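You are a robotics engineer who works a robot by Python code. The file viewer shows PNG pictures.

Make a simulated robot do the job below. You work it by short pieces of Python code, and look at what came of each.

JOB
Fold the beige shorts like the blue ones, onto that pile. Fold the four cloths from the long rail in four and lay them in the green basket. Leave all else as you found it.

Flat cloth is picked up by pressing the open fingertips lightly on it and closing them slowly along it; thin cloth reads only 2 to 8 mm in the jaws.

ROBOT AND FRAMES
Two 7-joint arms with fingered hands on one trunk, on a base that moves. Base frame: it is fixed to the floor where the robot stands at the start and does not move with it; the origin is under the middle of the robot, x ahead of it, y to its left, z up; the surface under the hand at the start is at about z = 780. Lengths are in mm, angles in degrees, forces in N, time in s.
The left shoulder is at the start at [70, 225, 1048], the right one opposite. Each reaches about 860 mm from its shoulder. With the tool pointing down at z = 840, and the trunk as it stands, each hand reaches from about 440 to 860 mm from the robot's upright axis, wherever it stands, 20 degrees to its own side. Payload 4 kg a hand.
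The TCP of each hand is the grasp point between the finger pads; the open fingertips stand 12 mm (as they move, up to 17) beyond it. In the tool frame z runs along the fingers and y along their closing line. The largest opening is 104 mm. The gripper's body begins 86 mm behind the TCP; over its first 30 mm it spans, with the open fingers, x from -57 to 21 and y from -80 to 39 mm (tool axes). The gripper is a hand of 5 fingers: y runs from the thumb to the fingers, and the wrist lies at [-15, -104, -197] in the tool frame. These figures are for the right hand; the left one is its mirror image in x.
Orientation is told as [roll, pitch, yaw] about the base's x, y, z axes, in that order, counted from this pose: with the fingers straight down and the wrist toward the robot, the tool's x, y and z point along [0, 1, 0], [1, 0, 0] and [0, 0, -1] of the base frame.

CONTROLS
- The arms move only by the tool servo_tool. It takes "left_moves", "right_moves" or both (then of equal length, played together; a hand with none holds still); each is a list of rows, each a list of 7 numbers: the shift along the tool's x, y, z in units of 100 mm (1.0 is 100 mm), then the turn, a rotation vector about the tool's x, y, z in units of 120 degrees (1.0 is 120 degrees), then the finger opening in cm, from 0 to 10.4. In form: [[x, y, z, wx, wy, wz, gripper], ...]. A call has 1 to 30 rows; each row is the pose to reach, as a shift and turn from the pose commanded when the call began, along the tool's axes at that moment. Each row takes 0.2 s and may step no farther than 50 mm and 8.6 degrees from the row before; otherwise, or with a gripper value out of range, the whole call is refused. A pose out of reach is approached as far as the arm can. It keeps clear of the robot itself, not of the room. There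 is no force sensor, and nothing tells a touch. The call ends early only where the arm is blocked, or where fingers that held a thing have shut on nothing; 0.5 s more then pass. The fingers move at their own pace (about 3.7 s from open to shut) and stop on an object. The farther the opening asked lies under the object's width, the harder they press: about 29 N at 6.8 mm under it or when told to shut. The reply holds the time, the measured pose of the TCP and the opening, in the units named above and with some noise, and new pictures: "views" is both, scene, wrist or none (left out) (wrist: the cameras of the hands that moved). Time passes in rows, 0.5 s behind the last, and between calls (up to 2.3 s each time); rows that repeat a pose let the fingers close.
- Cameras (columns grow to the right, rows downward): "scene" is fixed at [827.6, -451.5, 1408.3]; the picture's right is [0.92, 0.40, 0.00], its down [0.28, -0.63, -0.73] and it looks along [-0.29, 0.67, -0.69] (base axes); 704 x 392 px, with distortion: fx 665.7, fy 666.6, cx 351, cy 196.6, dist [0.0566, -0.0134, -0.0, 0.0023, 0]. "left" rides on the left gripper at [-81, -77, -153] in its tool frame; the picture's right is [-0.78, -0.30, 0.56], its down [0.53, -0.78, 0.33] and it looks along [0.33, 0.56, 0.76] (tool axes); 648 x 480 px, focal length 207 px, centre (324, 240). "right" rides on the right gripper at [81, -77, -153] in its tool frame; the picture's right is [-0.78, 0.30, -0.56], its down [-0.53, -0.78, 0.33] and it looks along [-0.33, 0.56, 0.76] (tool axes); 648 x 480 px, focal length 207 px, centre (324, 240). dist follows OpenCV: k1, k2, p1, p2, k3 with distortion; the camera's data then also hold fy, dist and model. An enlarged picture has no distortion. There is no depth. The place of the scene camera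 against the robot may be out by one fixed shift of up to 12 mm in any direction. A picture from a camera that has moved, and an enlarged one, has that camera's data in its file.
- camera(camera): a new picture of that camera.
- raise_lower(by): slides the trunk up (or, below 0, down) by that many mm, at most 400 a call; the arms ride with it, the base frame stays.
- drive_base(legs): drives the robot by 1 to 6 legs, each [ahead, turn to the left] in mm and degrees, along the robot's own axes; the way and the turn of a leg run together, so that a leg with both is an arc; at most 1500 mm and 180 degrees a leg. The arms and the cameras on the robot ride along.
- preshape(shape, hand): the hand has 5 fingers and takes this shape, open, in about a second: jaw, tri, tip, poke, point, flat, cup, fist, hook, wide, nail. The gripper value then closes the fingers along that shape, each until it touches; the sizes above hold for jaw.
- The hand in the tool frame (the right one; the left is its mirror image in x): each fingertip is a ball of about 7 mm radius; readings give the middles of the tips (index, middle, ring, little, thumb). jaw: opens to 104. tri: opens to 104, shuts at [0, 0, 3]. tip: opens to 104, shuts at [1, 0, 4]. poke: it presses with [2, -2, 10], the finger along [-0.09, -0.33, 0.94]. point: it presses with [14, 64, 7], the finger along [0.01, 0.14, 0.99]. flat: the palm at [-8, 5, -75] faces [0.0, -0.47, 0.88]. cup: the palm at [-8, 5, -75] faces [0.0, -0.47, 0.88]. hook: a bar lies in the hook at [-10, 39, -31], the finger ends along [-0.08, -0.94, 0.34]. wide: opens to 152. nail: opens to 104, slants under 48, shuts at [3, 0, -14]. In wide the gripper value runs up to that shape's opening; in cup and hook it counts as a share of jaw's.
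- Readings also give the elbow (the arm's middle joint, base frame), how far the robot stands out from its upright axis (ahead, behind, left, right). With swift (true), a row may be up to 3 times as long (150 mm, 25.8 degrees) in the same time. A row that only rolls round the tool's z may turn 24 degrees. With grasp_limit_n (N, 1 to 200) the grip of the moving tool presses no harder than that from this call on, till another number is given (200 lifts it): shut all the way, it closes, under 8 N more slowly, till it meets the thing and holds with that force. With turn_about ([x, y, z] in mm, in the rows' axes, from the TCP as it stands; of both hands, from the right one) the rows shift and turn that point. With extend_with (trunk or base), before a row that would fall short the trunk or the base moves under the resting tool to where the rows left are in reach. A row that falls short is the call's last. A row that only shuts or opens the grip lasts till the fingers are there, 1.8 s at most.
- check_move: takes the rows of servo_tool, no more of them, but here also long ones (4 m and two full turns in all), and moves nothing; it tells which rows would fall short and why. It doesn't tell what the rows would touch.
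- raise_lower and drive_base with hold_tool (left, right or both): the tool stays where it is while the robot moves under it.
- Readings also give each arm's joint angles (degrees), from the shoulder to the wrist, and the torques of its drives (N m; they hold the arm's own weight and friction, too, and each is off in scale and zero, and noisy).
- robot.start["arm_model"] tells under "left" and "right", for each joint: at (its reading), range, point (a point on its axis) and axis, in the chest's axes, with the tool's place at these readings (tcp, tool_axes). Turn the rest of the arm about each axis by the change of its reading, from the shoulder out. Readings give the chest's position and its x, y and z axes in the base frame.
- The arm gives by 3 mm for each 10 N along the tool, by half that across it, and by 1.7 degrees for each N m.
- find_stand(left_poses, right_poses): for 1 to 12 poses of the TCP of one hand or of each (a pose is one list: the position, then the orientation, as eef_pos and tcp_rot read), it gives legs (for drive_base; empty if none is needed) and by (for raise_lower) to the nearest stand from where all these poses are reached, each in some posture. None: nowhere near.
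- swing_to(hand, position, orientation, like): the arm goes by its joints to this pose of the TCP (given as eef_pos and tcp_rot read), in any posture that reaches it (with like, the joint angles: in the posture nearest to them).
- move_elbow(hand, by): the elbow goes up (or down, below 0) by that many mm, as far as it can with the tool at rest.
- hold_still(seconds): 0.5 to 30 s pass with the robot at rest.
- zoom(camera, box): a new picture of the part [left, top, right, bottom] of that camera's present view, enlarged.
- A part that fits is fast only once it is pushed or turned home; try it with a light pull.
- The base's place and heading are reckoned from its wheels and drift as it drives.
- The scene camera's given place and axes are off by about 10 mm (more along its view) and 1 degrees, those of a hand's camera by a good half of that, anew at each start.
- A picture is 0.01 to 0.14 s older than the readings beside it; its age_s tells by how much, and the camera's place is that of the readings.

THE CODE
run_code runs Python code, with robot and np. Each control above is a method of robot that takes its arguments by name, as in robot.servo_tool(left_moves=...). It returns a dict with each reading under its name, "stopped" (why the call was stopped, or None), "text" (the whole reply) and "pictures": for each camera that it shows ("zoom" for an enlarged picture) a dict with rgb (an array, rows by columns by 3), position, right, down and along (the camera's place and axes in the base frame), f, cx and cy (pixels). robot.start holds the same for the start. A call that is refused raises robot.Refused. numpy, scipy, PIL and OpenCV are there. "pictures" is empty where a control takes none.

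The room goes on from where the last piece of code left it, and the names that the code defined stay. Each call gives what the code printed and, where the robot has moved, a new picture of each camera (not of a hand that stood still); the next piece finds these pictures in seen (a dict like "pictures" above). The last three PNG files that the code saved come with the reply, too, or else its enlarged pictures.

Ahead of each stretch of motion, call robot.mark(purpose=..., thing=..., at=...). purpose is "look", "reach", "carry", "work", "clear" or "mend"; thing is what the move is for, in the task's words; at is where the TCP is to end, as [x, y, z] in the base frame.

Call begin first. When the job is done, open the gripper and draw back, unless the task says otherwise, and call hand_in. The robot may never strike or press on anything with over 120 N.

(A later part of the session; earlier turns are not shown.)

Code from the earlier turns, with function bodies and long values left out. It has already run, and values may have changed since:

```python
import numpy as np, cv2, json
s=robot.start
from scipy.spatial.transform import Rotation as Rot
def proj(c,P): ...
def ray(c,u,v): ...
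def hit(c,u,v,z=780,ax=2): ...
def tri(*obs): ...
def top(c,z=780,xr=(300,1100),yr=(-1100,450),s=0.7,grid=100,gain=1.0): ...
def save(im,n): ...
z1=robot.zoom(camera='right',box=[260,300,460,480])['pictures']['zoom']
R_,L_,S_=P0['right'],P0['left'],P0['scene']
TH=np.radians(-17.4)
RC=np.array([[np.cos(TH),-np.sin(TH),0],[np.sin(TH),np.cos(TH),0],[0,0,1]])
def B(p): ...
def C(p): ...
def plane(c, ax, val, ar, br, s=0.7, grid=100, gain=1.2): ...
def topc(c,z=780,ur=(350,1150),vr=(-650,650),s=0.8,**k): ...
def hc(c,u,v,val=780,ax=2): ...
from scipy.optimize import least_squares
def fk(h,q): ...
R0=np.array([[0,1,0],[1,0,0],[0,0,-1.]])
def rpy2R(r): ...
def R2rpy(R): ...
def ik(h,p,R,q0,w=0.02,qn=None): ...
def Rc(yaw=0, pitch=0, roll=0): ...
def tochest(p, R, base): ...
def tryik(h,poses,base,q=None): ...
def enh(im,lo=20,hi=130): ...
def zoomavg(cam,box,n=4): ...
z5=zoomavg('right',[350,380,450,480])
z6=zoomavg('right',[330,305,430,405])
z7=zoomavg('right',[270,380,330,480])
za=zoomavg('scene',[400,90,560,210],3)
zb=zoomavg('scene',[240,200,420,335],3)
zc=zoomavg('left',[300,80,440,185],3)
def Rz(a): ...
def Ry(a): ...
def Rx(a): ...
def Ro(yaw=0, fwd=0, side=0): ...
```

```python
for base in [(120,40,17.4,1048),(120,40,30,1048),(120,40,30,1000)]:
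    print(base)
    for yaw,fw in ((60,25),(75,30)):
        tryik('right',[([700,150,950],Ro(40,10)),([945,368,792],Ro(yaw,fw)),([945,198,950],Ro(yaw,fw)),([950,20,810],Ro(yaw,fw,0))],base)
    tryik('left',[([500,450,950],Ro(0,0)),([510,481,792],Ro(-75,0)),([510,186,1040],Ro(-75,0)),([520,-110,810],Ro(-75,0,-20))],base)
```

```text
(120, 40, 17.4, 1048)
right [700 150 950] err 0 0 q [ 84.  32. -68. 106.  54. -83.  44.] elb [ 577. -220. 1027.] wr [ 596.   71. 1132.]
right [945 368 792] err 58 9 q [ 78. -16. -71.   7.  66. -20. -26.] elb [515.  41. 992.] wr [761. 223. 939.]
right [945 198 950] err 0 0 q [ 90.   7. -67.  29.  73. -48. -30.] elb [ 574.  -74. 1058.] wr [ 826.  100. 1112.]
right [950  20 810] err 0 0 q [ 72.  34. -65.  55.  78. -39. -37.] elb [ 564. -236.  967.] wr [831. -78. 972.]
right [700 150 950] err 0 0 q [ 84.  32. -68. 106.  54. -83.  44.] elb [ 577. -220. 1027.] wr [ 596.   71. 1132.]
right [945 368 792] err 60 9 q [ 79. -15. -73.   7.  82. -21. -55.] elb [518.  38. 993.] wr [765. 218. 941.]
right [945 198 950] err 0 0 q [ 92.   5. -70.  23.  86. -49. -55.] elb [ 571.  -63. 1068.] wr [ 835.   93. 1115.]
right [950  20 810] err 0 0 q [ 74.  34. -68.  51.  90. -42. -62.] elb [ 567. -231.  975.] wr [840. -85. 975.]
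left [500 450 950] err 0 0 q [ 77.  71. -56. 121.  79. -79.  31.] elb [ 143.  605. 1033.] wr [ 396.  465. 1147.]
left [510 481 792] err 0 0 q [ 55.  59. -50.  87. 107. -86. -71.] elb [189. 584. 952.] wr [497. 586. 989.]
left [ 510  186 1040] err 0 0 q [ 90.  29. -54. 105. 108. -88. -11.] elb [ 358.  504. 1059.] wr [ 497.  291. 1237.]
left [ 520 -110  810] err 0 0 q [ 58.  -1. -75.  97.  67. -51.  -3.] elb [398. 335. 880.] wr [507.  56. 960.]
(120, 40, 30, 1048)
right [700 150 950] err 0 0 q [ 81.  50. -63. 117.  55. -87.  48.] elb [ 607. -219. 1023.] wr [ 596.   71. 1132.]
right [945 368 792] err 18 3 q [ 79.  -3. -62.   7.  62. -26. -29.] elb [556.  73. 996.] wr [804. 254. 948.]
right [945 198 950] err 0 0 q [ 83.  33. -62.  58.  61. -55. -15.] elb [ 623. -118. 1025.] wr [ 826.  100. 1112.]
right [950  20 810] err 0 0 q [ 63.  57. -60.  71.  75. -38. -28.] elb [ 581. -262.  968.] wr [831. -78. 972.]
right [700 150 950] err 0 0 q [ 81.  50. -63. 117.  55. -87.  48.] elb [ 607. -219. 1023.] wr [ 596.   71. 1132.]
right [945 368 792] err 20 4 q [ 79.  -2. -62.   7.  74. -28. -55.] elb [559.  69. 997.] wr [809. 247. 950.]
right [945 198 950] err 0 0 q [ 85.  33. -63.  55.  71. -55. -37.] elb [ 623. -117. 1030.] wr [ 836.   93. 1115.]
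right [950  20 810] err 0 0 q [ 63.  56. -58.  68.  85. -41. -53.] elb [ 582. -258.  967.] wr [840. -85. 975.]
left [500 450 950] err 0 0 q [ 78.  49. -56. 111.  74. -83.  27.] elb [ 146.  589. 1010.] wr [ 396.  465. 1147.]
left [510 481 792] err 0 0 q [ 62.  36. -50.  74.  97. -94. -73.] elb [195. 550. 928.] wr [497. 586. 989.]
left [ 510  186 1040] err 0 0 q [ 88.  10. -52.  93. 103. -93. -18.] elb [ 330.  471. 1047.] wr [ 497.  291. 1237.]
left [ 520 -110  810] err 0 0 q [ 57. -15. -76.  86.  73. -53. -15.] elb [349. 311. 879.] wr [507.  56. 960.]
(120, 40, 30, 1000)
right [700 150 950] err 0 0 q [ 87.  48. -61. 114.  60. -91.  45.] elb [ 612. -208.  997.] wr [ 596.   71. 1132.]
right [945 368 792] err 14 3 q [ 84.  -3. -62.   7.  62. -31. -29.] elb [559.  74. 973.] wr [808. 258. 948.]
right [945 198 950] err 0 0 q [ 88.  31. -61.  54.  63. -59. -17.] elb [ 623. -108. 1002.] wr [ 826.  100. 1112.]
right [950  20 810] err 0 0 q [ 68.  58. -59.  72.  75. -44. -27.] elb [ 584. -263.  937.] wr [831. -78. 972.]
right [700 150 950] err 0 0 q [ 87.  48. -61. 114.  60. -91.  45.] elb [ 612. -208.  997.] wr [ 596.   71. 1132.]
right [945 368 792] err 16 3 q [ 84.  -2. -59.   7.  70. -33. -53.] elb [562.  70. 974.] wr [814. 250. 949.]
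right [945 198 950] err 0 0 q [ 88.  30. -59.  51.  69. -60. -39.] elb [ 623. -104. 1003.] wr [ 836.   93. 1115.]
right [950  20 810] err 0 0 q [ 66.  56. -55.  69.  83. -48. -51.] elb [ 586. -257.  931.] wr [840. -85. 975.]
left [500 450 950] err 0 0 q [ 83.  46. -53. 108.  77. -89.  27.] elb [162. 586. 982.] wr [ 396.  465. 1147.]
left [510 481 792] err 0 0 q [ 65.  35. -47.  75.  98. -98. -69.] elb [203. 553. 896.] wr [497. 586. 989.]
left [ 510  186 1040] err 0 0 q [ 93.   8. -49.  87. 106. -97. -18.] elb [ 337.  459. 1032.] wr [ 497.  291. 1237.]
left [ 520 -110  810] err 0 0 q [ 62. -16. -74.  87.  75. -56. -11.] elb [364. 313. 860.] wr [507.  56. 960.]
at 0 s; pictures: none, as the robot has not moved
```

```python
from scipy.spatial.transform import Slerp
ST={'last':s}; CMD={}; HIST=[]
def meas(h,r=None):
    r=r or ST['last']; return C(r[h+'_eef_pos']), RC.T@rpy2R(r[h+'_tcp_rot']), r[h+'_grip_width']
def basepose(r=None):
    r=r or ST['last']; x,y,hd=r['robot x, y, heading']; c=C([x,y,0]); return (c[0],c[1],hd-np.degrees(TH),r['chest position'][2])
def sync(hs=('left','right')):
    for h in hs:
        p,R,g=meas(h); CMD[h]=[p,R,CMD[h][2] if h in CMD else 104.]
def status(r=None):
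    r=r or ST['last']
    for h in ('left','right'):
        p,R,g=meas(h,r); e=p-CMD[h][0]
        print(h,p.round(1),'dev',e.round(1),'ang %.1f'%np.degrees(np.linalg.norm(Rot.from_matrix(R@CMD[h][1].T).as_rotvec())),'grip',g,'q',np.round(r[h+'_joint angles']).astype(int).tolist(),'elb',C(r[h+'_elbow']).round(0))
    print('base',np.round(basepose(r),1),'t',r['clock'],'stopped',r['stopped'])
def upd(r):
    if 'left_eef_pos' in r: ST['last']=r
    HIST.append(r); return r
def Rh(yaw=0,lean=0,tilt=0,side=0,fwd=0):
    # lean: about the closing line (tool y); tilt: about tool x; then side/fwd about counter axes
    return Rx(side)@Ry(-fwd)@Rz(yaw)@Ry(-tilt)@Rx(lean)@R0
def interp(paths,step=40,ang=8.0,ns=None,smooth=0):
    # paths: {hand:[(p,R,g),...]} equal length; None keeps the former value
    hs=list(paths); prev={h:list(CMD[h]) for h in hs}; out={h:[] for h in hs}
    for i in range(len(paths[hs[0]])):
        nx={}
        for h in hs:
            w=paths[h][i] or (None,None,None)
            nx[h]=[prev[h][0] if w[0] is None else np.array(w[0],float),prev[h][1] if w[1] is None else w[1],prev[h][2] if w[2] is None else w[2]]
        st=step[i] if np.ndim(step) else step
        n=max(max(np.linalg.norm(nx[h][0]-prev[h][0])/st,np.degrees(Rot.from_matrix(nx[h][1]@prev[h][1].T).magnitude())/ang) for h in hs)
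        n=max(1,int(np.ceil(n-1e-6)),ns[i] if ns else 1)
        for h in hs:
            sl=Slerp([0,1],Rot.from_matrix([prev[h][1],nx[h][1]]))
            for k in range(1,n+1):
                t=k/n; out[h].append([prev[h][0]*(1-t)+nx[h][0]*t,sl(t).as_matrix(),prev[h][2]*(1-t)+nx[h][2]*t])
        prev=nx
    for _ in range(smooth):
        for h in hs:
            P=np.array([CMD[h][0]]+[o[0] for o in out[h]]); Q=P.copy(); Q[1:-1]=0.25*P[:-2]+0.5*P[1:-1]+0.25*P[2:]
            for o,q in zip(out[h],Q[1:]): o[0]=q
    return out
def rows(h,seq):
    p0,Rr,_=CMD[h]
    return [list(map(float,np.r_[Rr.T@(p-p0)/100,Rot.from_matrix(Rr.T@R).as_rotvec(degrees=True)/120,min(max(g,0),104)/10])) for p,R,g in seq]
def play(out,views='none',quiet=False,**kw):
    n=len(next(iter(out.values()))); k=int(np.ceil(n/30)); edges=np.linspace(0,n,k+1).round().astype(int)
    for a,b in zip(edges[:-1],edges[1:]):
        args={h+'_moves':rows(h,out[h][a:b]) for h in out}
        r=upd(robot.servo_tool(**args,views=views if b==n else 'none',**kw))
        for h in out: CMD[h]=list(out[h][b-1])
        if r['stopped']:
            print('STOPPED',r['stopped']); print(r['text']); status(); sync(list(out)); return r
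    if not quiet: status()
    return r
def go(left=None,right=None,step=40,ang=8.0,ns=None,smooth=0,**kw):
    return play(interp({h:p for h,p in (('left',left),('right',right)) if p is not None},step,ang,ns,smooth),**kw)
def chk(out):
    n=len(next(iter(out.values()))); idx=np.unique(np.linspace(0,n-1,min(n,30)).round().astype(int))
    r=robot.check_move(**{h+'_moves':rows(h,[out[h][i] for i in idx]) for h in out}); print(n,'rows;',r['text'][:900])
def drive(legs,**kw):
    r=upd(robot.drive_base(legs=legs,**kw))
    if not kw.get('hold_tool'): sync()
    status(); return r
def lift(by,**kw):
    r=upd(robot.raise_lower(by=by,**kw))
    if not kw.get('hold_tool'): sync()
    status(); return r
def mark(purpose,thing,at): robot.mark(purpose=purpose,thing=thing,at=[float(x) for x in B(at).round(0)])
def cam(c,n=1):
    ps=[robot.camera(camera=c)['pictures'][c] for _ in range(n)]
    z=dict(ps[0]); z['rgb']=np.mean([a['rgb'] for a in ps],0).astype(np.uint8); return z
sync()
mark('reach','beige shorts',[940,368,792])
r=drive([[140,22.6]]); print(r['text'])
```

```text
left [ 458.4  567.7 1005. ] dev [0. 0. 0.] ang 0.0 grip 103.7 q [89, 38, -60, 101, 62, -98, 53] elb [ 112.  602. 1051.]
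right [663.  226.6 985.6] dev [0. 0. 0.] ang 0.0 grip 103.7 q [85, 54, -58, 116, 68, -97, 54] elb [ 642. -124. 1041.]
base [ 120.9   62.3   39.9 1047.9] t 1.7 stopped None
clock: 1.7
left_eef_pos: [607.2, 404.6, 1005.0]
left_tcp_rot: [0.0, -0.1, 22.9]
left_grip_width: 103.7
left_shape: jaw
left_fingertips: [[-6.4, 58.3, 3.4], [10.9, 58.7, 4.0], [28.2, 59.9, -0.1], [43.3, 57.2, -18.6], [-0.5, -59.6, 2.5]]
left_joint angles: [88.6, 38.1, -60.1, 100.7, 61.6, -98.5, 52.7]
left_joint torques: [10.88, 0.58, 9.29, -0.25, -0.83, 0.14, -0.2]
left_elbow: [287.0, 541.0, 1051.0]
right_eef_pos: [700.4, 18.0, 985.6]
right_tcp_rot: [0.1, -0.1, 22.7]
right_grip_width: 103.7
right_shape: jaw
right_fingertips: [[5.6, 58.5, 2.8], [-11.6, 59.1, 4.5], [-28.0, 58.6, 0.0], [-43.6, 56.4, -19.3], [0.1, -59.2, 2.0]]
right_joint angles: [85.2, 53.9, -57.9, 116.4, 67.6, -96.9, 54.4]
right_joint torques: [12.29, 0.74, 7.89, 0.48, -0.84, 0.57, -0.13]
right_elbow: [576.0, -310.0, 1041.0]
trunk travel left (down, up): [-543.0, 397.0]
robot x, y, heading: [134.0, 23.3, 22.5]
stands out: [660.0, 270.0, 490.0, 560.0]
chest position: [132.7, 25.9, 1047.9]
chest axes: [[0.9226, 0.3857, 0.0013], [-0.3857, 0.9226, 0.0009], [-0.0008, -0.0013, 1.0]]
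at 2 s; pictures: scene, right, left
```

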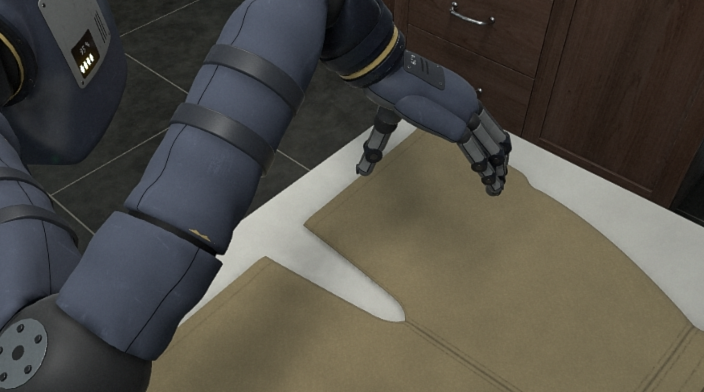

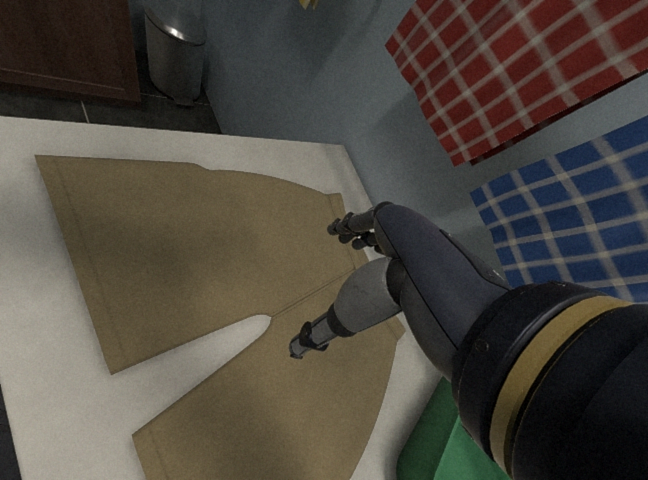

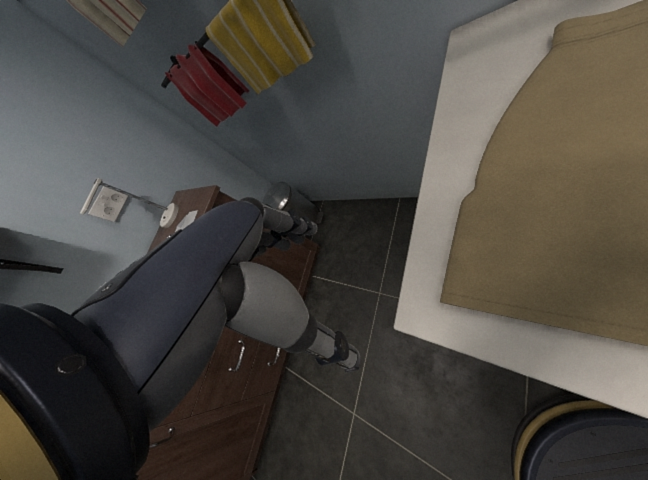

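```python
def withpose(c,h):
    c=dict(c); 
    if h: p,R,g=meas(h); c['tool']=(B(p),RC@R); c['cam']=h
    else: c['cam']='scene'
    return c
R1=withpose(cam('right',4),'right'); L1=withpose(cam('left',4),'left')
for c,h in ((R_,'right'),(L_,'left')): c['tool']=(np.array(s[h+'_eef_pos']),rpy2R(s[h+'_tcp_rot'])); c['cam']=h
S_['cam']='scene'
PIC={'R0':R_,'L0':L_,'S':S_,'R1':R1,'L1':L1}
OBS={'A':{'R1':(36,156),'L1':(441,303),'S':(428,119)},
'B':{'R0':(53,188),'L0':(477,307),'S':(304,225),'R1':(112,374)},
'C':{'R0':(101,229),'L0':(544,297),'S':(266,257),'R1':(132,435)},
'D':{'R0':(205,158),'L0':(456,189),'S':(404,320),'R1':(271,317)},
'E':{'R0':(245,55),'L0':(338,131),'R1':(341,194),'L1':(556,24)},
'F':{'R0':(344,177),'L0':(517,22),'R1':(404,338)},
'G':{'L0':(291,363),'S':(423,90),'L1':(394,329)},
'H':{'R0':(240,8),'L0':(293,135),'R1':(344,145),'L1':(451,31)},
'I':{'R0':(283,126),'L0':(418,107),'R1':(355,270)}}
def crop(c,u,v,w=12,k=6,label='',gain=1.4):
    M=np.array([[1/k,0,u-w],[0,1/k,v-w]],float)
    im=cv2.warpAffine(np.ascontiguousarray(c['rgb']),M,(2*w*k,2*w*k),flags=cv2.INTER_CUBIC|cv2.WARP_INVERSE_MAP)
    im=np.clip(im*gain,0,255).astype(np.uint8)
    cv2.drawMarker(im,(w*k,w*k),(255,0,0),cv2.MARKER_CROSS,9,1); cv2.putText(im,label,(2,12),0,0.4,(0,255,255),1); return im
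def montage(ims,nc=8):
    ims=ims+[np.zeros_like(ims[0])]*((-len(ims))%nc)
    return np.vstack([np.hstack(ims[i:i+nc]) for i in range(0,len(ims),nc)])
save(montage([crop(PIC[p],*uv,label=f'{k} {p} {uv}') for k,o in OBS.items() for p,uv in o.items()]),'a')
```

```text
at 2 s; pictures: a.png
```

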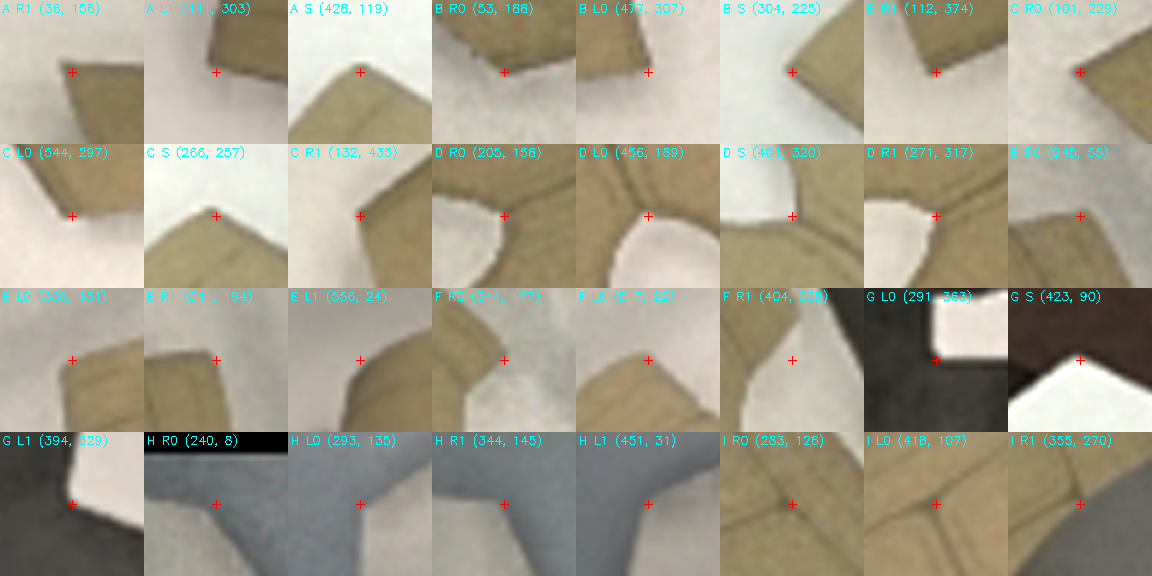

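```python
OBS={'A':{'R1':(34.1,154.4),'L1':(439.4,301.8),'S':(428,117.3)},
'B':{'R0':(53.3,188.2),'L0':(477.5,306.3),'S':(303.3,224.8),'R1':(110.8,374)},
'C':{'R0':(100,229),'L0':(543.3,297),'S':(265.3,255.5),'R1':(131.7,434.8)},
'D':{'R0':(204.6,157.3),'L0':(455.7,188.7),'S':(404.5,320.5),'R1':(270.8,316.6)},
'E':{'R0':(246,54),'L0':(336,131.5),'R1':(340.3,192.3)},
'F':{'R0':(344,176.5),'L0':(516.3,20.4),'R1':(405.3,331)},
'G':{'L0':(290.4,362.7),'S':(422.8,89),'L1':(393,328.6)},
'H':{'R0':(239.2,8.5),'L0':(293,135.3),'R1':(344,144.5),'L1':(450.3,30.5)},
'I':{'R0':(282.2,125.6),'L0':(416.5,107.5),'R1':(355.3,269)}}
STAND={'R0':0,'L0':0,'S':0,'R1':1,'L1':1}
CAL={'left':np.zeros(6),'right':np.zeros(6),'scene':np.zeros(6)}
def corr(c,cal=None,dr=None):
    cal=CAL[c['cam']] if cal is None else cal
    M=np.array([c['right'],c['down'],c['along']],float).T
    U,_,Vt=np.linalg.svd(M); M=U@Vt
    M2=M@Rot.from_rotvec(cal[3:],degrees=True).as_matrix(); p=np.array(c['position'])+M@cal[:3]
    if dr is not None:
        Rd=Rz(dr[2]); M2=Rd@M2; p=Rd@p+[dr[0],dr[1],0]
    d=dict(c); d.update(position=p,right=M2[:,0],down=M2[:,1],along=M2[:,2]); return d
def bundle(OBS,PIC,STAND,extra=None):
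    names=list(OBS); st=sorted(set(STAND.values())-{0})
    P=np.array([tri(*[(PIC[p],*uv) for p,uv in OBS[k].items()])[0] for k in names])
    x0=np.r_[np.zeros(18+3*len(st)),P.ravel()]
    def un(x): return dict(zip(('left','right','scene'),x[:18].reshape(3,6))),dict(zip(st,x[18:18+3*len(st)].reshape(-1,3))),dict(zip(names,x[18+3*len(st):].reshape(-1,3)))
    def f(x):
        cal,dr,P=un(x); cs={p:corr(c,cal[c['cam']],dr.get(STAND[p])) for p,c in PIC.items()}
        e=[(proj(cs[p],P[k])-uv)/(0.5 if PIC[p]['cam']!='scene' else 0.8) for k in names for p,uv in OBS[k].items()]
        e+= [cal['left']/[3,3,3,.4,.4,.4],cal['right']/[3,3,3,.4,.4,.4],cal['scene']/[10,10,14,.7,.7,.7]]+[d/[4,4,.4] for d in dr.values()]
        if extra: e.append(extra(P))
        return np.nan_to_num(np.concatenate(e))
    r=least_squares(f,x0,loss='soft_l1'); cal,dr,P=un(r.x); print('cost',r.cost,len(r.fun))
    return cal,dr,P
cal,dr,PP=bundle(OBS,PIC,STAND,lambda P:np.array([(P['G'][2]-780)/3,(P['H'][2]-P['G'][2])/0.5]))
np.set_printoptions(precision=2)
print(cal,dr)
for k,p in PP.items(): print(k,C(p))
```

```text
cost 17.1204189255945 85
{'left': array([ 1.13, -0.23,  9.97,  0.1 ,  0.53,  0.39]), 'right': array([ 1.56,  1.12, -4.94,  0.62,  0.03, -0.27]), 'scene': array([ 3.85, -6.35,  3.73, -1.26, -0.18, -0.44])} {1: array([ 1.27, -0.99, -0.11])}
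A [482.63 501.87 788.45]
B [491.5  221.39 783.03]
C [493.75 152.91 783.98]
D [679.97 193.11 783.56]
E [960.6  392.   798.64]
F [975.61   6.34 788.36]
G [424.08 562.64 780.09]
H [1095.94  560.55  780.06]
I [905.82 200.92 785.91]
at 2 s; pictures: none, as the robot has not moved
```

```python
CAL.update(cal); np.set_printoptions(precision=1)
DR=[dr[1]]
def K(c): return corr(c)
save(topc(K(R1),785,(420,1100),(-350,650),1.0,grid=50,gain=1.4),'a')
save(topc(K(L1),785,(420,1100),(-350,650),1.0,grid=50,gain=1.2),'b')
save(topc(K(R_),785,(420,1100),(-600,400),1.0,grid=50,gain=1.4),'c')
print('red corners',C(tri((K(L_),215,93),(K(R1),386,45))[0]),tri((K(L_),215,93),(K(R1),386,45))[1])
```

```text
red corners [ 966.7  562.8 1037. ] [1.3, 1.3]
at 2 s; pictures: a.png, b.png, c.png
```

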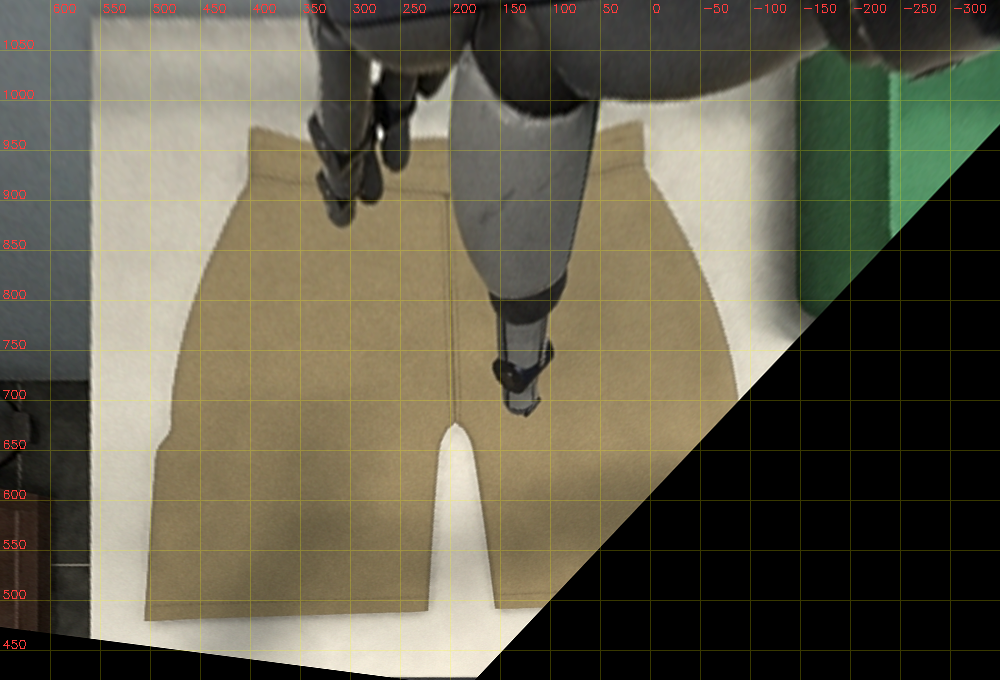

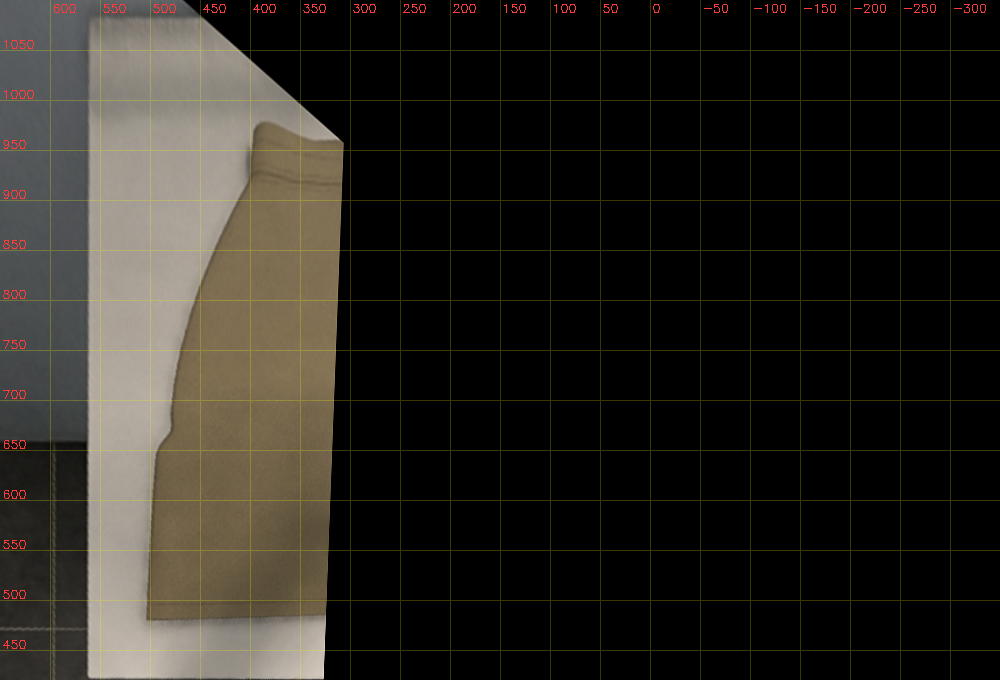

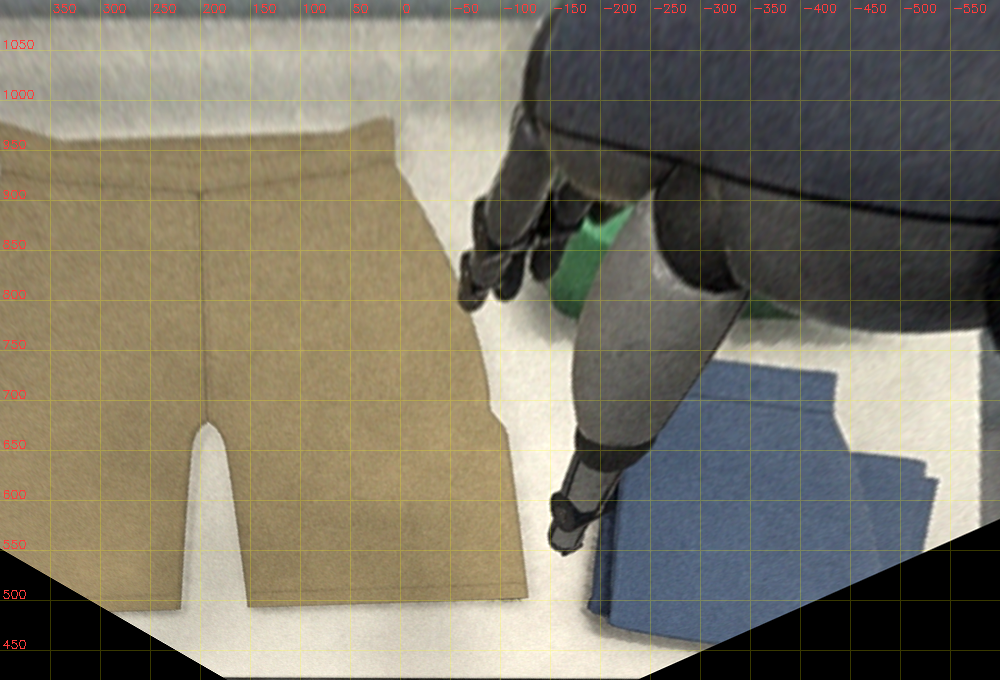

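```python
RRs=Rh(78,-25,0); RLs=Rh(-80,3,0)
out=interp({'left':[([500,490,900],Rh(-50,0),60),([507,469,835],RLs,50)],'right':[([850,320,900],Rh(66,-20),60),([928,362,838],RRs,50)]},step=35,smooth=2)
chk(out)
print(tryik('right',[([928,362,795],RRs)],basepose(),np.array(ST['last']['right_joint angles'])))
```

```text
16 rows; every row is in reach
left fingertips at the last pose, as now bent (base frame): [[611.0, 240.0, 831.0], [628.0, 237.0, 831.0], [644.0, 234.0, 836.0], [659.0, 235.0, 855.0], [632.0, 355.0, 832.0]]
right fingertips at the last pose, as now bent (base frame): [[1019.0, 122.0, 832.0], [1034.0, 115.0, 838.0], [1046.0, 108.0, 849.0], [1049.0, 103.0, 873.0], [966.0, 17.0, 836.0]]
right [928 362 795] err 0 0 q [ 77.  22. -65.  34.  67. -47. -37.] elb [621.  52. 986.] wr [838. 274. 980.]
[ 77.   21.6 -65.5  33.6  66.6 -46.8 -37.1]
at 2 s; pictures: scene
```

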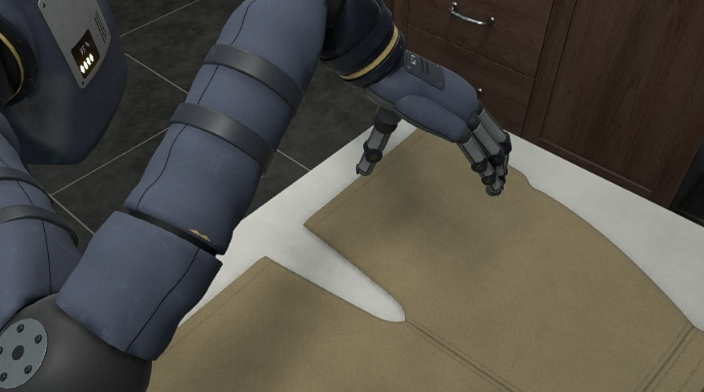

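```python
mark('reach','beige shorts',[928,362,838])
r=play(out)
def tips(h,r=None):
    r=r or ST['last']; p,R,g=meas(h,r); return p+np.array(r[h+'_fingertips'])@R.T
for h in ('left','right'): print(h,ST['last'][h+'_fingertips'],tips(h).round(1).tolist(),ST['last'][h+'_joint torques'])
R2=withpose(cam('right',3),'right'); L2=withpose(cam('left',3),'left')
save(topc(K(R2),785,(780,1100),(250,570),2.0,grid=50,gain=1.4),'a')
save(topc(K(L2),785,(400,720),(300,620),2.0,grid=50,gain=1.2),'b')
```

```text
left [507.  469.9 833.6] dev [-0.   0.9 -1.4] ang 0.3 grip 49.9 q [72, 21, -58, 69, 100, -94, -75] elb [193. 555. 957.]
right [928.7 363.5 837.4] dev [ 0.7  1.5 -0.6] ang 0.3 grip 47.1 q [81, 23, -65, 36, 67, -51, -36] elb [ 625.   50. 1004.]
base [ 120.8   62.3   39.9 1046.3] t 5.3 stopped None
left [[-6.0, 31.2, 4.3], [11.1, 32.3, 4.0], [26.7, 32.5, 0.5], [43.0, 34.5, -12.4], [-0.3, -32.9, 2.6]] [[506.6, 438.2, 829.1], [523.6, 440.0, 830.3], [538.8, 442.4, 834.6], [554.5, 443.2, 848.3], [501.2, 502.3, 830.9]] [12.4, 1.29, 9.12, 1.59, 0.81, 0.16, -0.11]
right [[5.8, 30.9, 2.8], [-11.0, 31.0, 4.2], [-27.3, 33.8, 0.5], [-43.0, 34.5, -12.3], [-0.1, -30.0, 2.9]] [[931.1, 394.6, 832.4], [946.6, 391.4, 838.2], [960.2, 391.4, 848.4], [969.0, 390.2, 866.5], [923.7, 333.9, 834.8]] [20.4, 1.32, 5.14, 3.49, -0.13, 0.89, -0.08]
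at 5 s; pictures: scene, right, left, a.png, b.png
```

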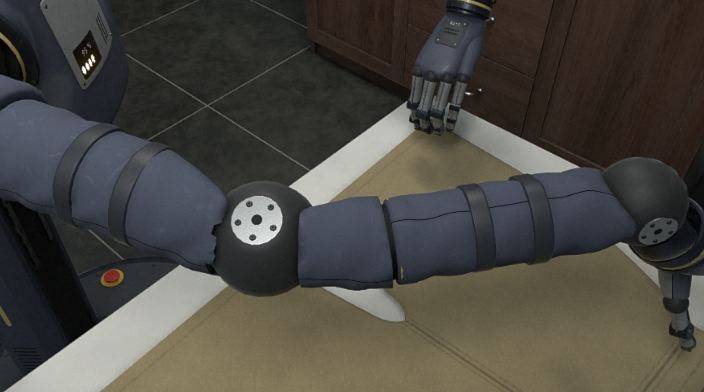

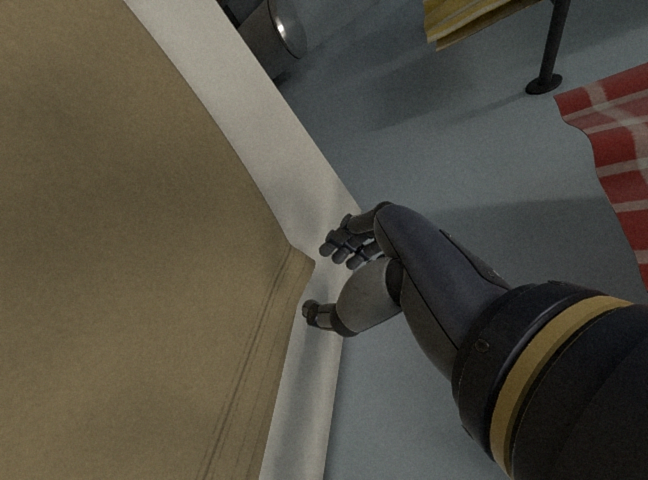

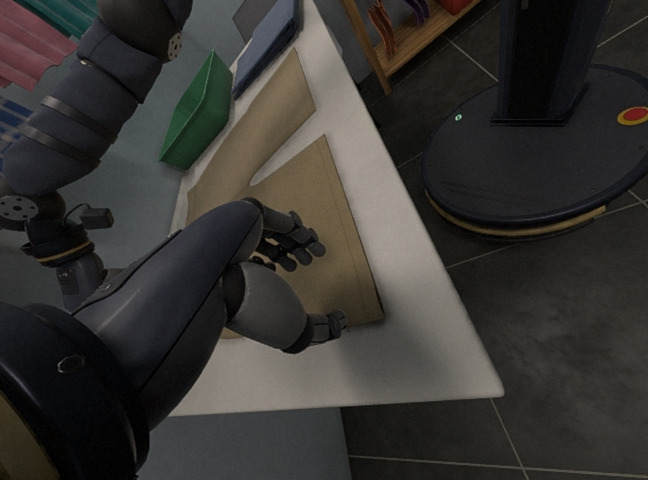

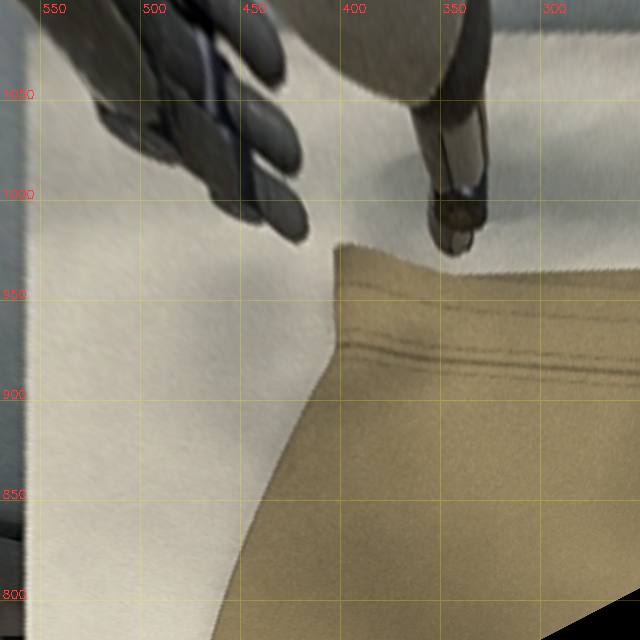

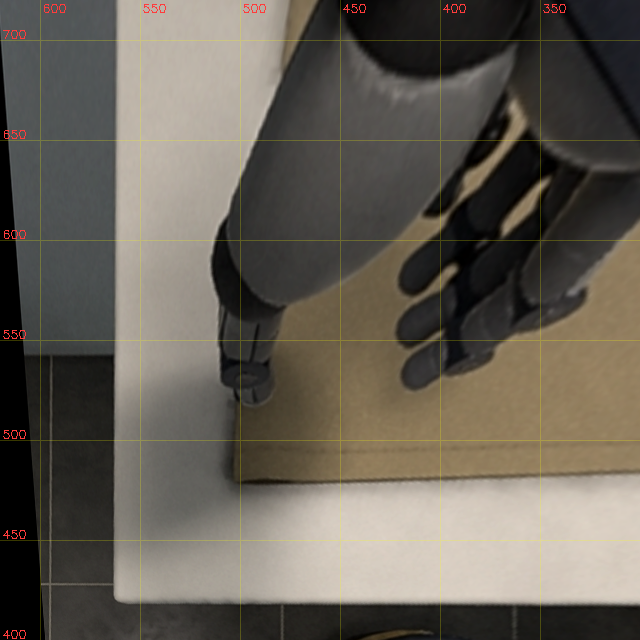

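```python
zp=zoomavg('left',[215,0,325,105],4); save(enh(zp['rgb'],0,140),'a')
zq=zoomavg('left',[310,230,410,340],3); save(enh(zq['rgb'],0,140),'b')
zr=zoomavg('left',[140,35,270,185],3); save(enh(zr['rgb'],0,140),'c')
```

```text
at 5 s; pictures: a.png, b.png, c.png
```

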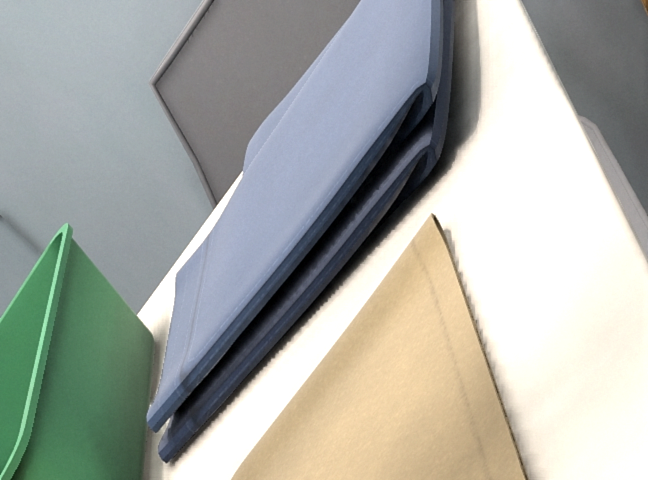

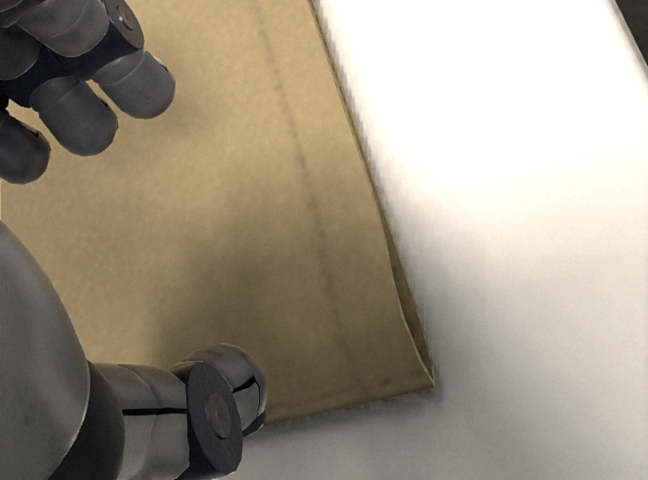

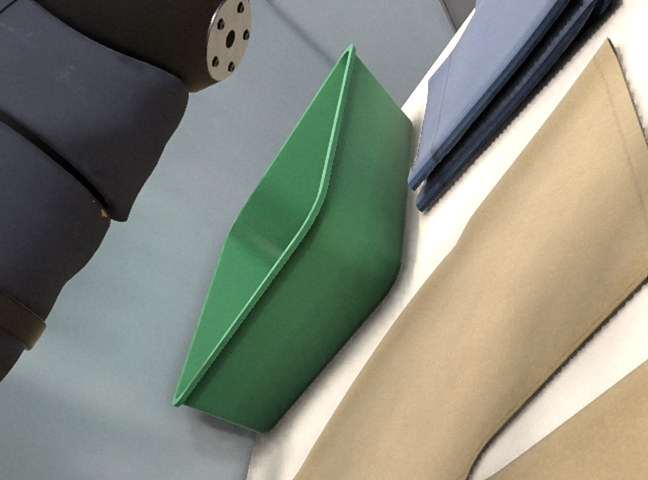

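```python
print({k:v for k,v in zp.items() if k!='rgb'}); print({k:v for k,v in L2.items() if k not in('rgb','tool')})
def KZ(z,c):
    # apply the correction of picture c (same moment) to its enlargement z
    k=corr(c); M0=np.array([c['right'],c['down'],c['along']]).T; M1=np.array([k['right'],k['down'],k['along']]).T
    D=M1@np.linalg.inv(M0); d=dict(z)
    for n in('right','down','along'): d[n]=D@np.array(z[n])
    d['position']=k['position']; return d
ZP=KZ(zp,L2); Z1=KZ(z1,R_); Z5=KZ(z5,R_); Z6=KZ(z6,R_); Z7=KZ(z7,R_)
def tc(*o):
    P,e=tri(*o); return C(P).round(0).tolist(),e
print('top waist outer',tc((ZP,177,272),(Z6,488,272)))
print('top band seam outer',tc((ZP,205,240),(Z6,463,352)))
print('top near-left',tc((ZP,428,83),(Z7,250,190)))
print('low near-left',tc((ZP,432,148),(Z7,232,108)))
print('hem corner',tc((ZP,245,148),(Z5,458,222)))
for z in (805,815,820): print(z,'waist left',hc(ZP,147,412,z),hc(ZP,160,450,z-20))
print('beige hem R',tc((ZP,434,214),(K(R_),258,365)))
ZR=KZ(zr,L2)
print('basket foot',[hc(ZR,*p) .tolist() for p in [(411,120),(400,275),(385,300),(268,432)]])
```

```text
{'position': array([546.3, 383.7, 981.3]), 'right': array([-0.7,  0.4, -0.6]), 'down': array([ 0.6,  0.7, -0.3]), 'along': array([ 0.3, -0.6, -0.7]), 'f': 947.9, 'cx': 570.9, 'cy': 1097.1, 'age_s': 0.121}
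{'position': array([546.3, 383.7, 981.3]), 'right': array([-0.7,  0.4, -0.6]), 'down': array([ 0.6,  0.7, -0.3]), 'along': array([ 0.3, -0.6, -0.7]), 'f': 207.4, 'cx': 324.0, 'cy': 240.0, 'age_s': 0.121, 'cam': 'left'}
top waist outer ([711.0, -414.0, 805.0], [1.3, 1.3])
top band seam outer ([677.0, -416.0, 802.0], [1.8, 1.8])
top near-left ([475.0, -200.0, 806.0], [1.8, 1.8])
low near-left ([489.0, -190.0, 789.0], [0.6, 0.6])
hem corner ([633.0, -506.0, 799.0], [1.3, 1.3])
805 waist left [ 734.6 -238.4  805. ] [ 750.9 -242.7  785. ]
815 waist left [ 715.4 -193.1  815. ] [ 732.8 -202.   795. ]
820 waist left [ 705.7 -170.4  820. ] [ 723.7 -181.6  800. ]
beige hem R ([501.0, -127.0, 786.0], [2.9, 2.9])
basket foot [[787.9, -496.9, 780.0], [781.4, -159.0, 780.0], [805.5, -144.7, 780.0], [1041.4, -152.3, 780.0]]
at 5 s; pictures: none, as the robot has not moved
```

```python
RRs=Rh(78,-25,2.2); RLs=Rh(-80,3,1.6)
mark('reach','beige shorts',[933,361,791])
tq0={h:np.array(ST['last'][h+'_joint torques']) for h in ('left','right')}
r=go(left=[([508,466,803],RLs,50),([508,466,791],None,None)],right=[([933,361,803],RRs,50),([933,361,790.5],None,None)],step=[20,6])
for h in ('left','right'): print(h,tips(h).round(1).tolist(),np.array(ST['last'][h+'_joint torques'])-tq0[h])
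za=robot.zoom(camera='right',box=[260,190,400,350]); zb=robot.zoom(camera='left',box=[250,190,420,350])
```

```text
left [507.9 466.2 793.7] dev [-0.1  0.2  2.7] ang 0.3 grip 50.3 q [68, 21, -60, 68, 100, -91, -79] elb [188. 550. 940.]
right [932.5 362.8 794.6] dev [-0.5  1.8  4.1] ang 0.2 grip 49.8 q [76, 23, -64, 34, 68, -45, -38] elb [622.  49. 981.]
base [ 120.8   62.3   39.9 1048.5] t 6.8 stopped None
left [[507.6, 434.4, 789.9], [524.6, 436.2, 791.2], [539.7, 438.8, 795.6], [555.3, 439.8, 809.4], [502.2, 498.5, 790.2]] [-1.8  0.1 -2.8  0.3 -0.4 -0.1 -0.1]
right [[935.1, 395.0, 789.8], [950.6, 391.4, 797.1], [962.8, 389.2, 807.6], [972.5, 388.2, 825.3], [927.9, 330.9, 791.0]] [-3.9  0.3 -1.4 -1.1  0.1 -0.7  0. ]
at 7 s; pictures: scene, right, left, 058_zoom.png, 059_zoom.png
```

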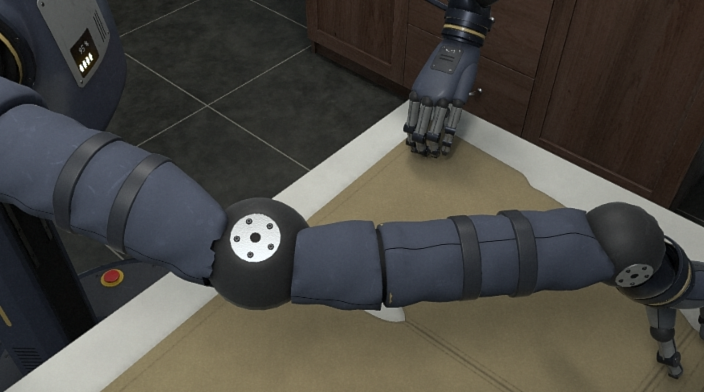

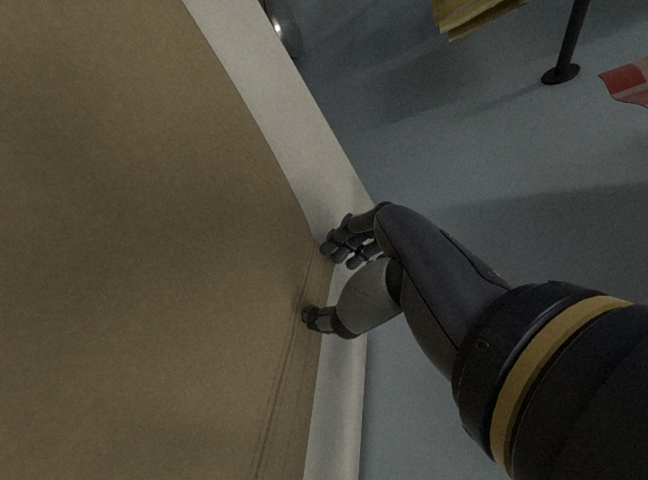

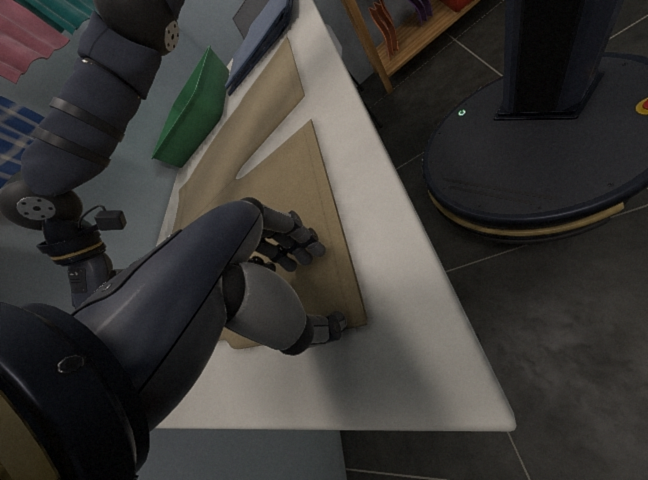

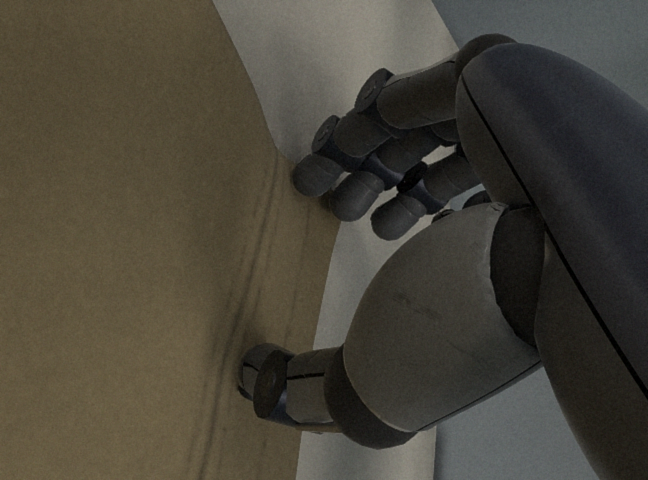

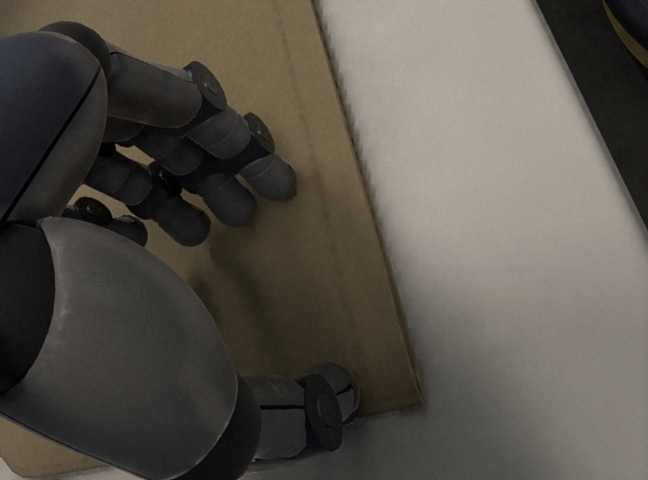

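```python
def closing(h,g0,shift,dz=0.0,n=None):
    # shift: fraction of half the opening along tool y (+1 keeps the fingers still, -1 the thumb)
    p,R,_=CMD[h]; y=R[:,1].copy(); y[2]=0; y/=np.linalg.norm(y)
    q=p+y*shift*(g0-4)/2+[0,0,dz]
    return [(q,None,4.0),(None,None,0.0),(None,None,0.0)]
mark('reach','beige shorts',[512,443,792])
r=go(left=closing('left',50,+1,0.5),right=closing('right',50,-1,1.0),ns=[10,1,2])
for h in ('left','right'): print(h,tips(h).round(1).tolist())
za=robot.zoom(camera='right',box=[260,190,400,350]); zb=robot.zoom(camera='left',box=[250,190,420,350])
```

```text
left [512.7 443.8 793.8] dev [0.7 0.5 2.3] ang 0.5 grip 5.3 q [67, 20, -60, 70, 100, -89, -76] elb [192. 547. 935.]
right [928.1 340.8 794.8] dev [-0.1  2.3  3.3] ang 0.4 grip 11.0 q [74, 29, -64, 44, 66, -46, -34] elb [631.  13. 973.]
base [ 120.8   62.3   39.9 1048.3] t 10.2 stopped None
left [[501.9, 430.9, 790.0], [525.3, 438.0, 792.9], [540.8, 442.2, 795.2], [555.7, 443.9, 809.1], [507.8, 445.1, 793.7]]
right [[927.4, 356.4, 789.4], [941.2, 351.1, 797.4], [954.1, 345.3, 805.4], [961.9, 344.1, 825.1], [927.2, 338.3, 794.4]]
at 10 s; pictures: scene, right, left, 062_zoom.png, 063_zoom.png
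```

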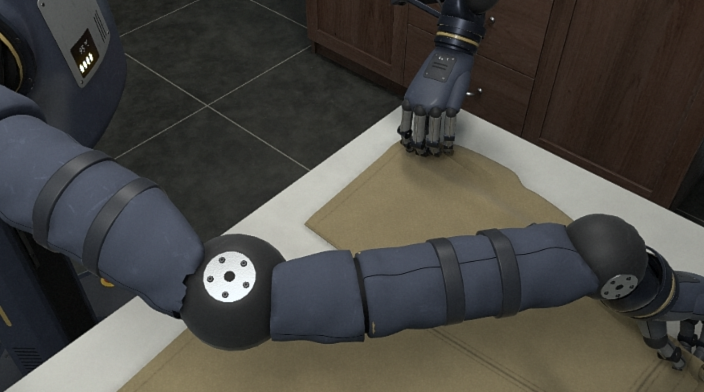

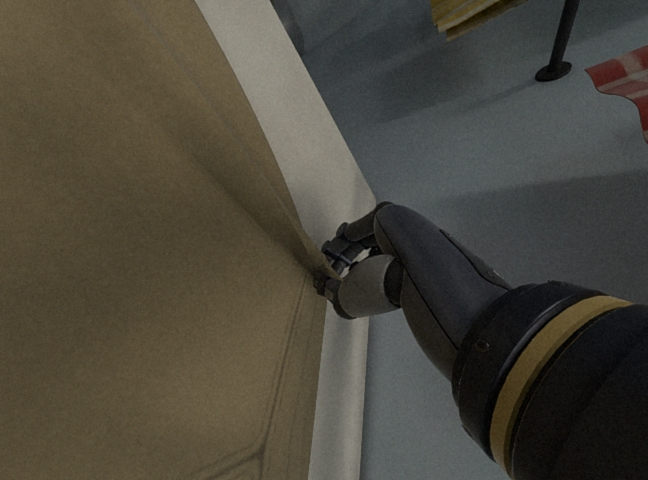

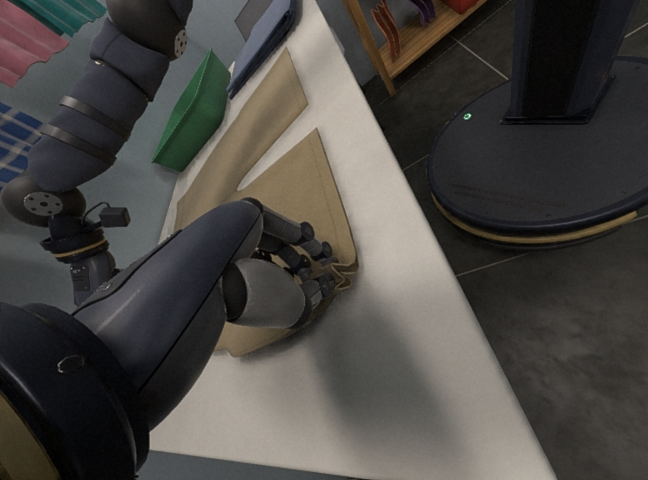

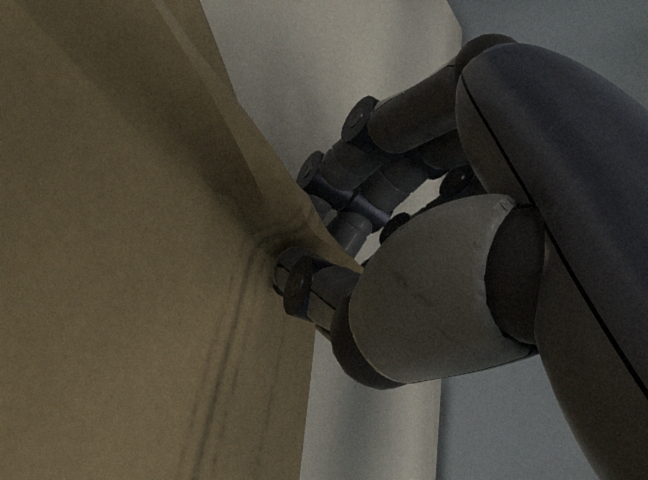

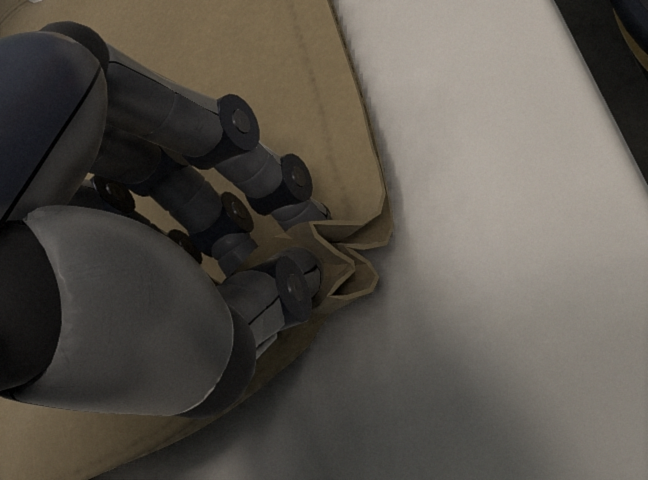

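```python
out=interp({'left':[([513,420,835],None,None),([517,300,945],None,None),([520,195,1000],None,None),([523,110,965],None,None)],
            'right':[([928,328,818],None,None),([929,262,875],None,None),([930,205,902],None,None),([932,160,885],None,None)]},step=[16,30,30,30],smooth=2)
chk(out)
mark('work','beige shorts',[523,110,965])
r=play(out)
```

```text
18 rows; every row is in reach
left fingertips at the last pose, as now bent (base frame): [[516.0, -58.0, 960.0], [542.0, -60.0, 963.0], [559.0, -60.0, 965.0], [573.0, -62.0, 979.0], [528.0, -48.0, 964.0]]
right fingertips at the last pose, as now bent (base frame): [[942.0, -110.0, 879.0], [954.0, -119.0, 887.0], [964.0, -129.0, 895.0], [971.0, -132.0, 914.0], [936.0, -127.0, 884.0]]
left [523.3 111.6 964.7] dev [ 0.3  1.6 -0.3] ang 0.3 grip 1.6 q [96, -6, -76, 85, 110, -68, -29] elb [ 311.  449. 1082.]
right [932.3 162.1 884.2] dev [ 0.3  2.1 -0.8] ang 0.1 grip 10.7 q [74, 59, -61, 73, 77, -57, -36] elb [ 632. -155. 1004.]
base [ 120.8   62.3   39.9 1044.2] t 14.8 stopped None
at 15 s; pictures: scene, right, left
```

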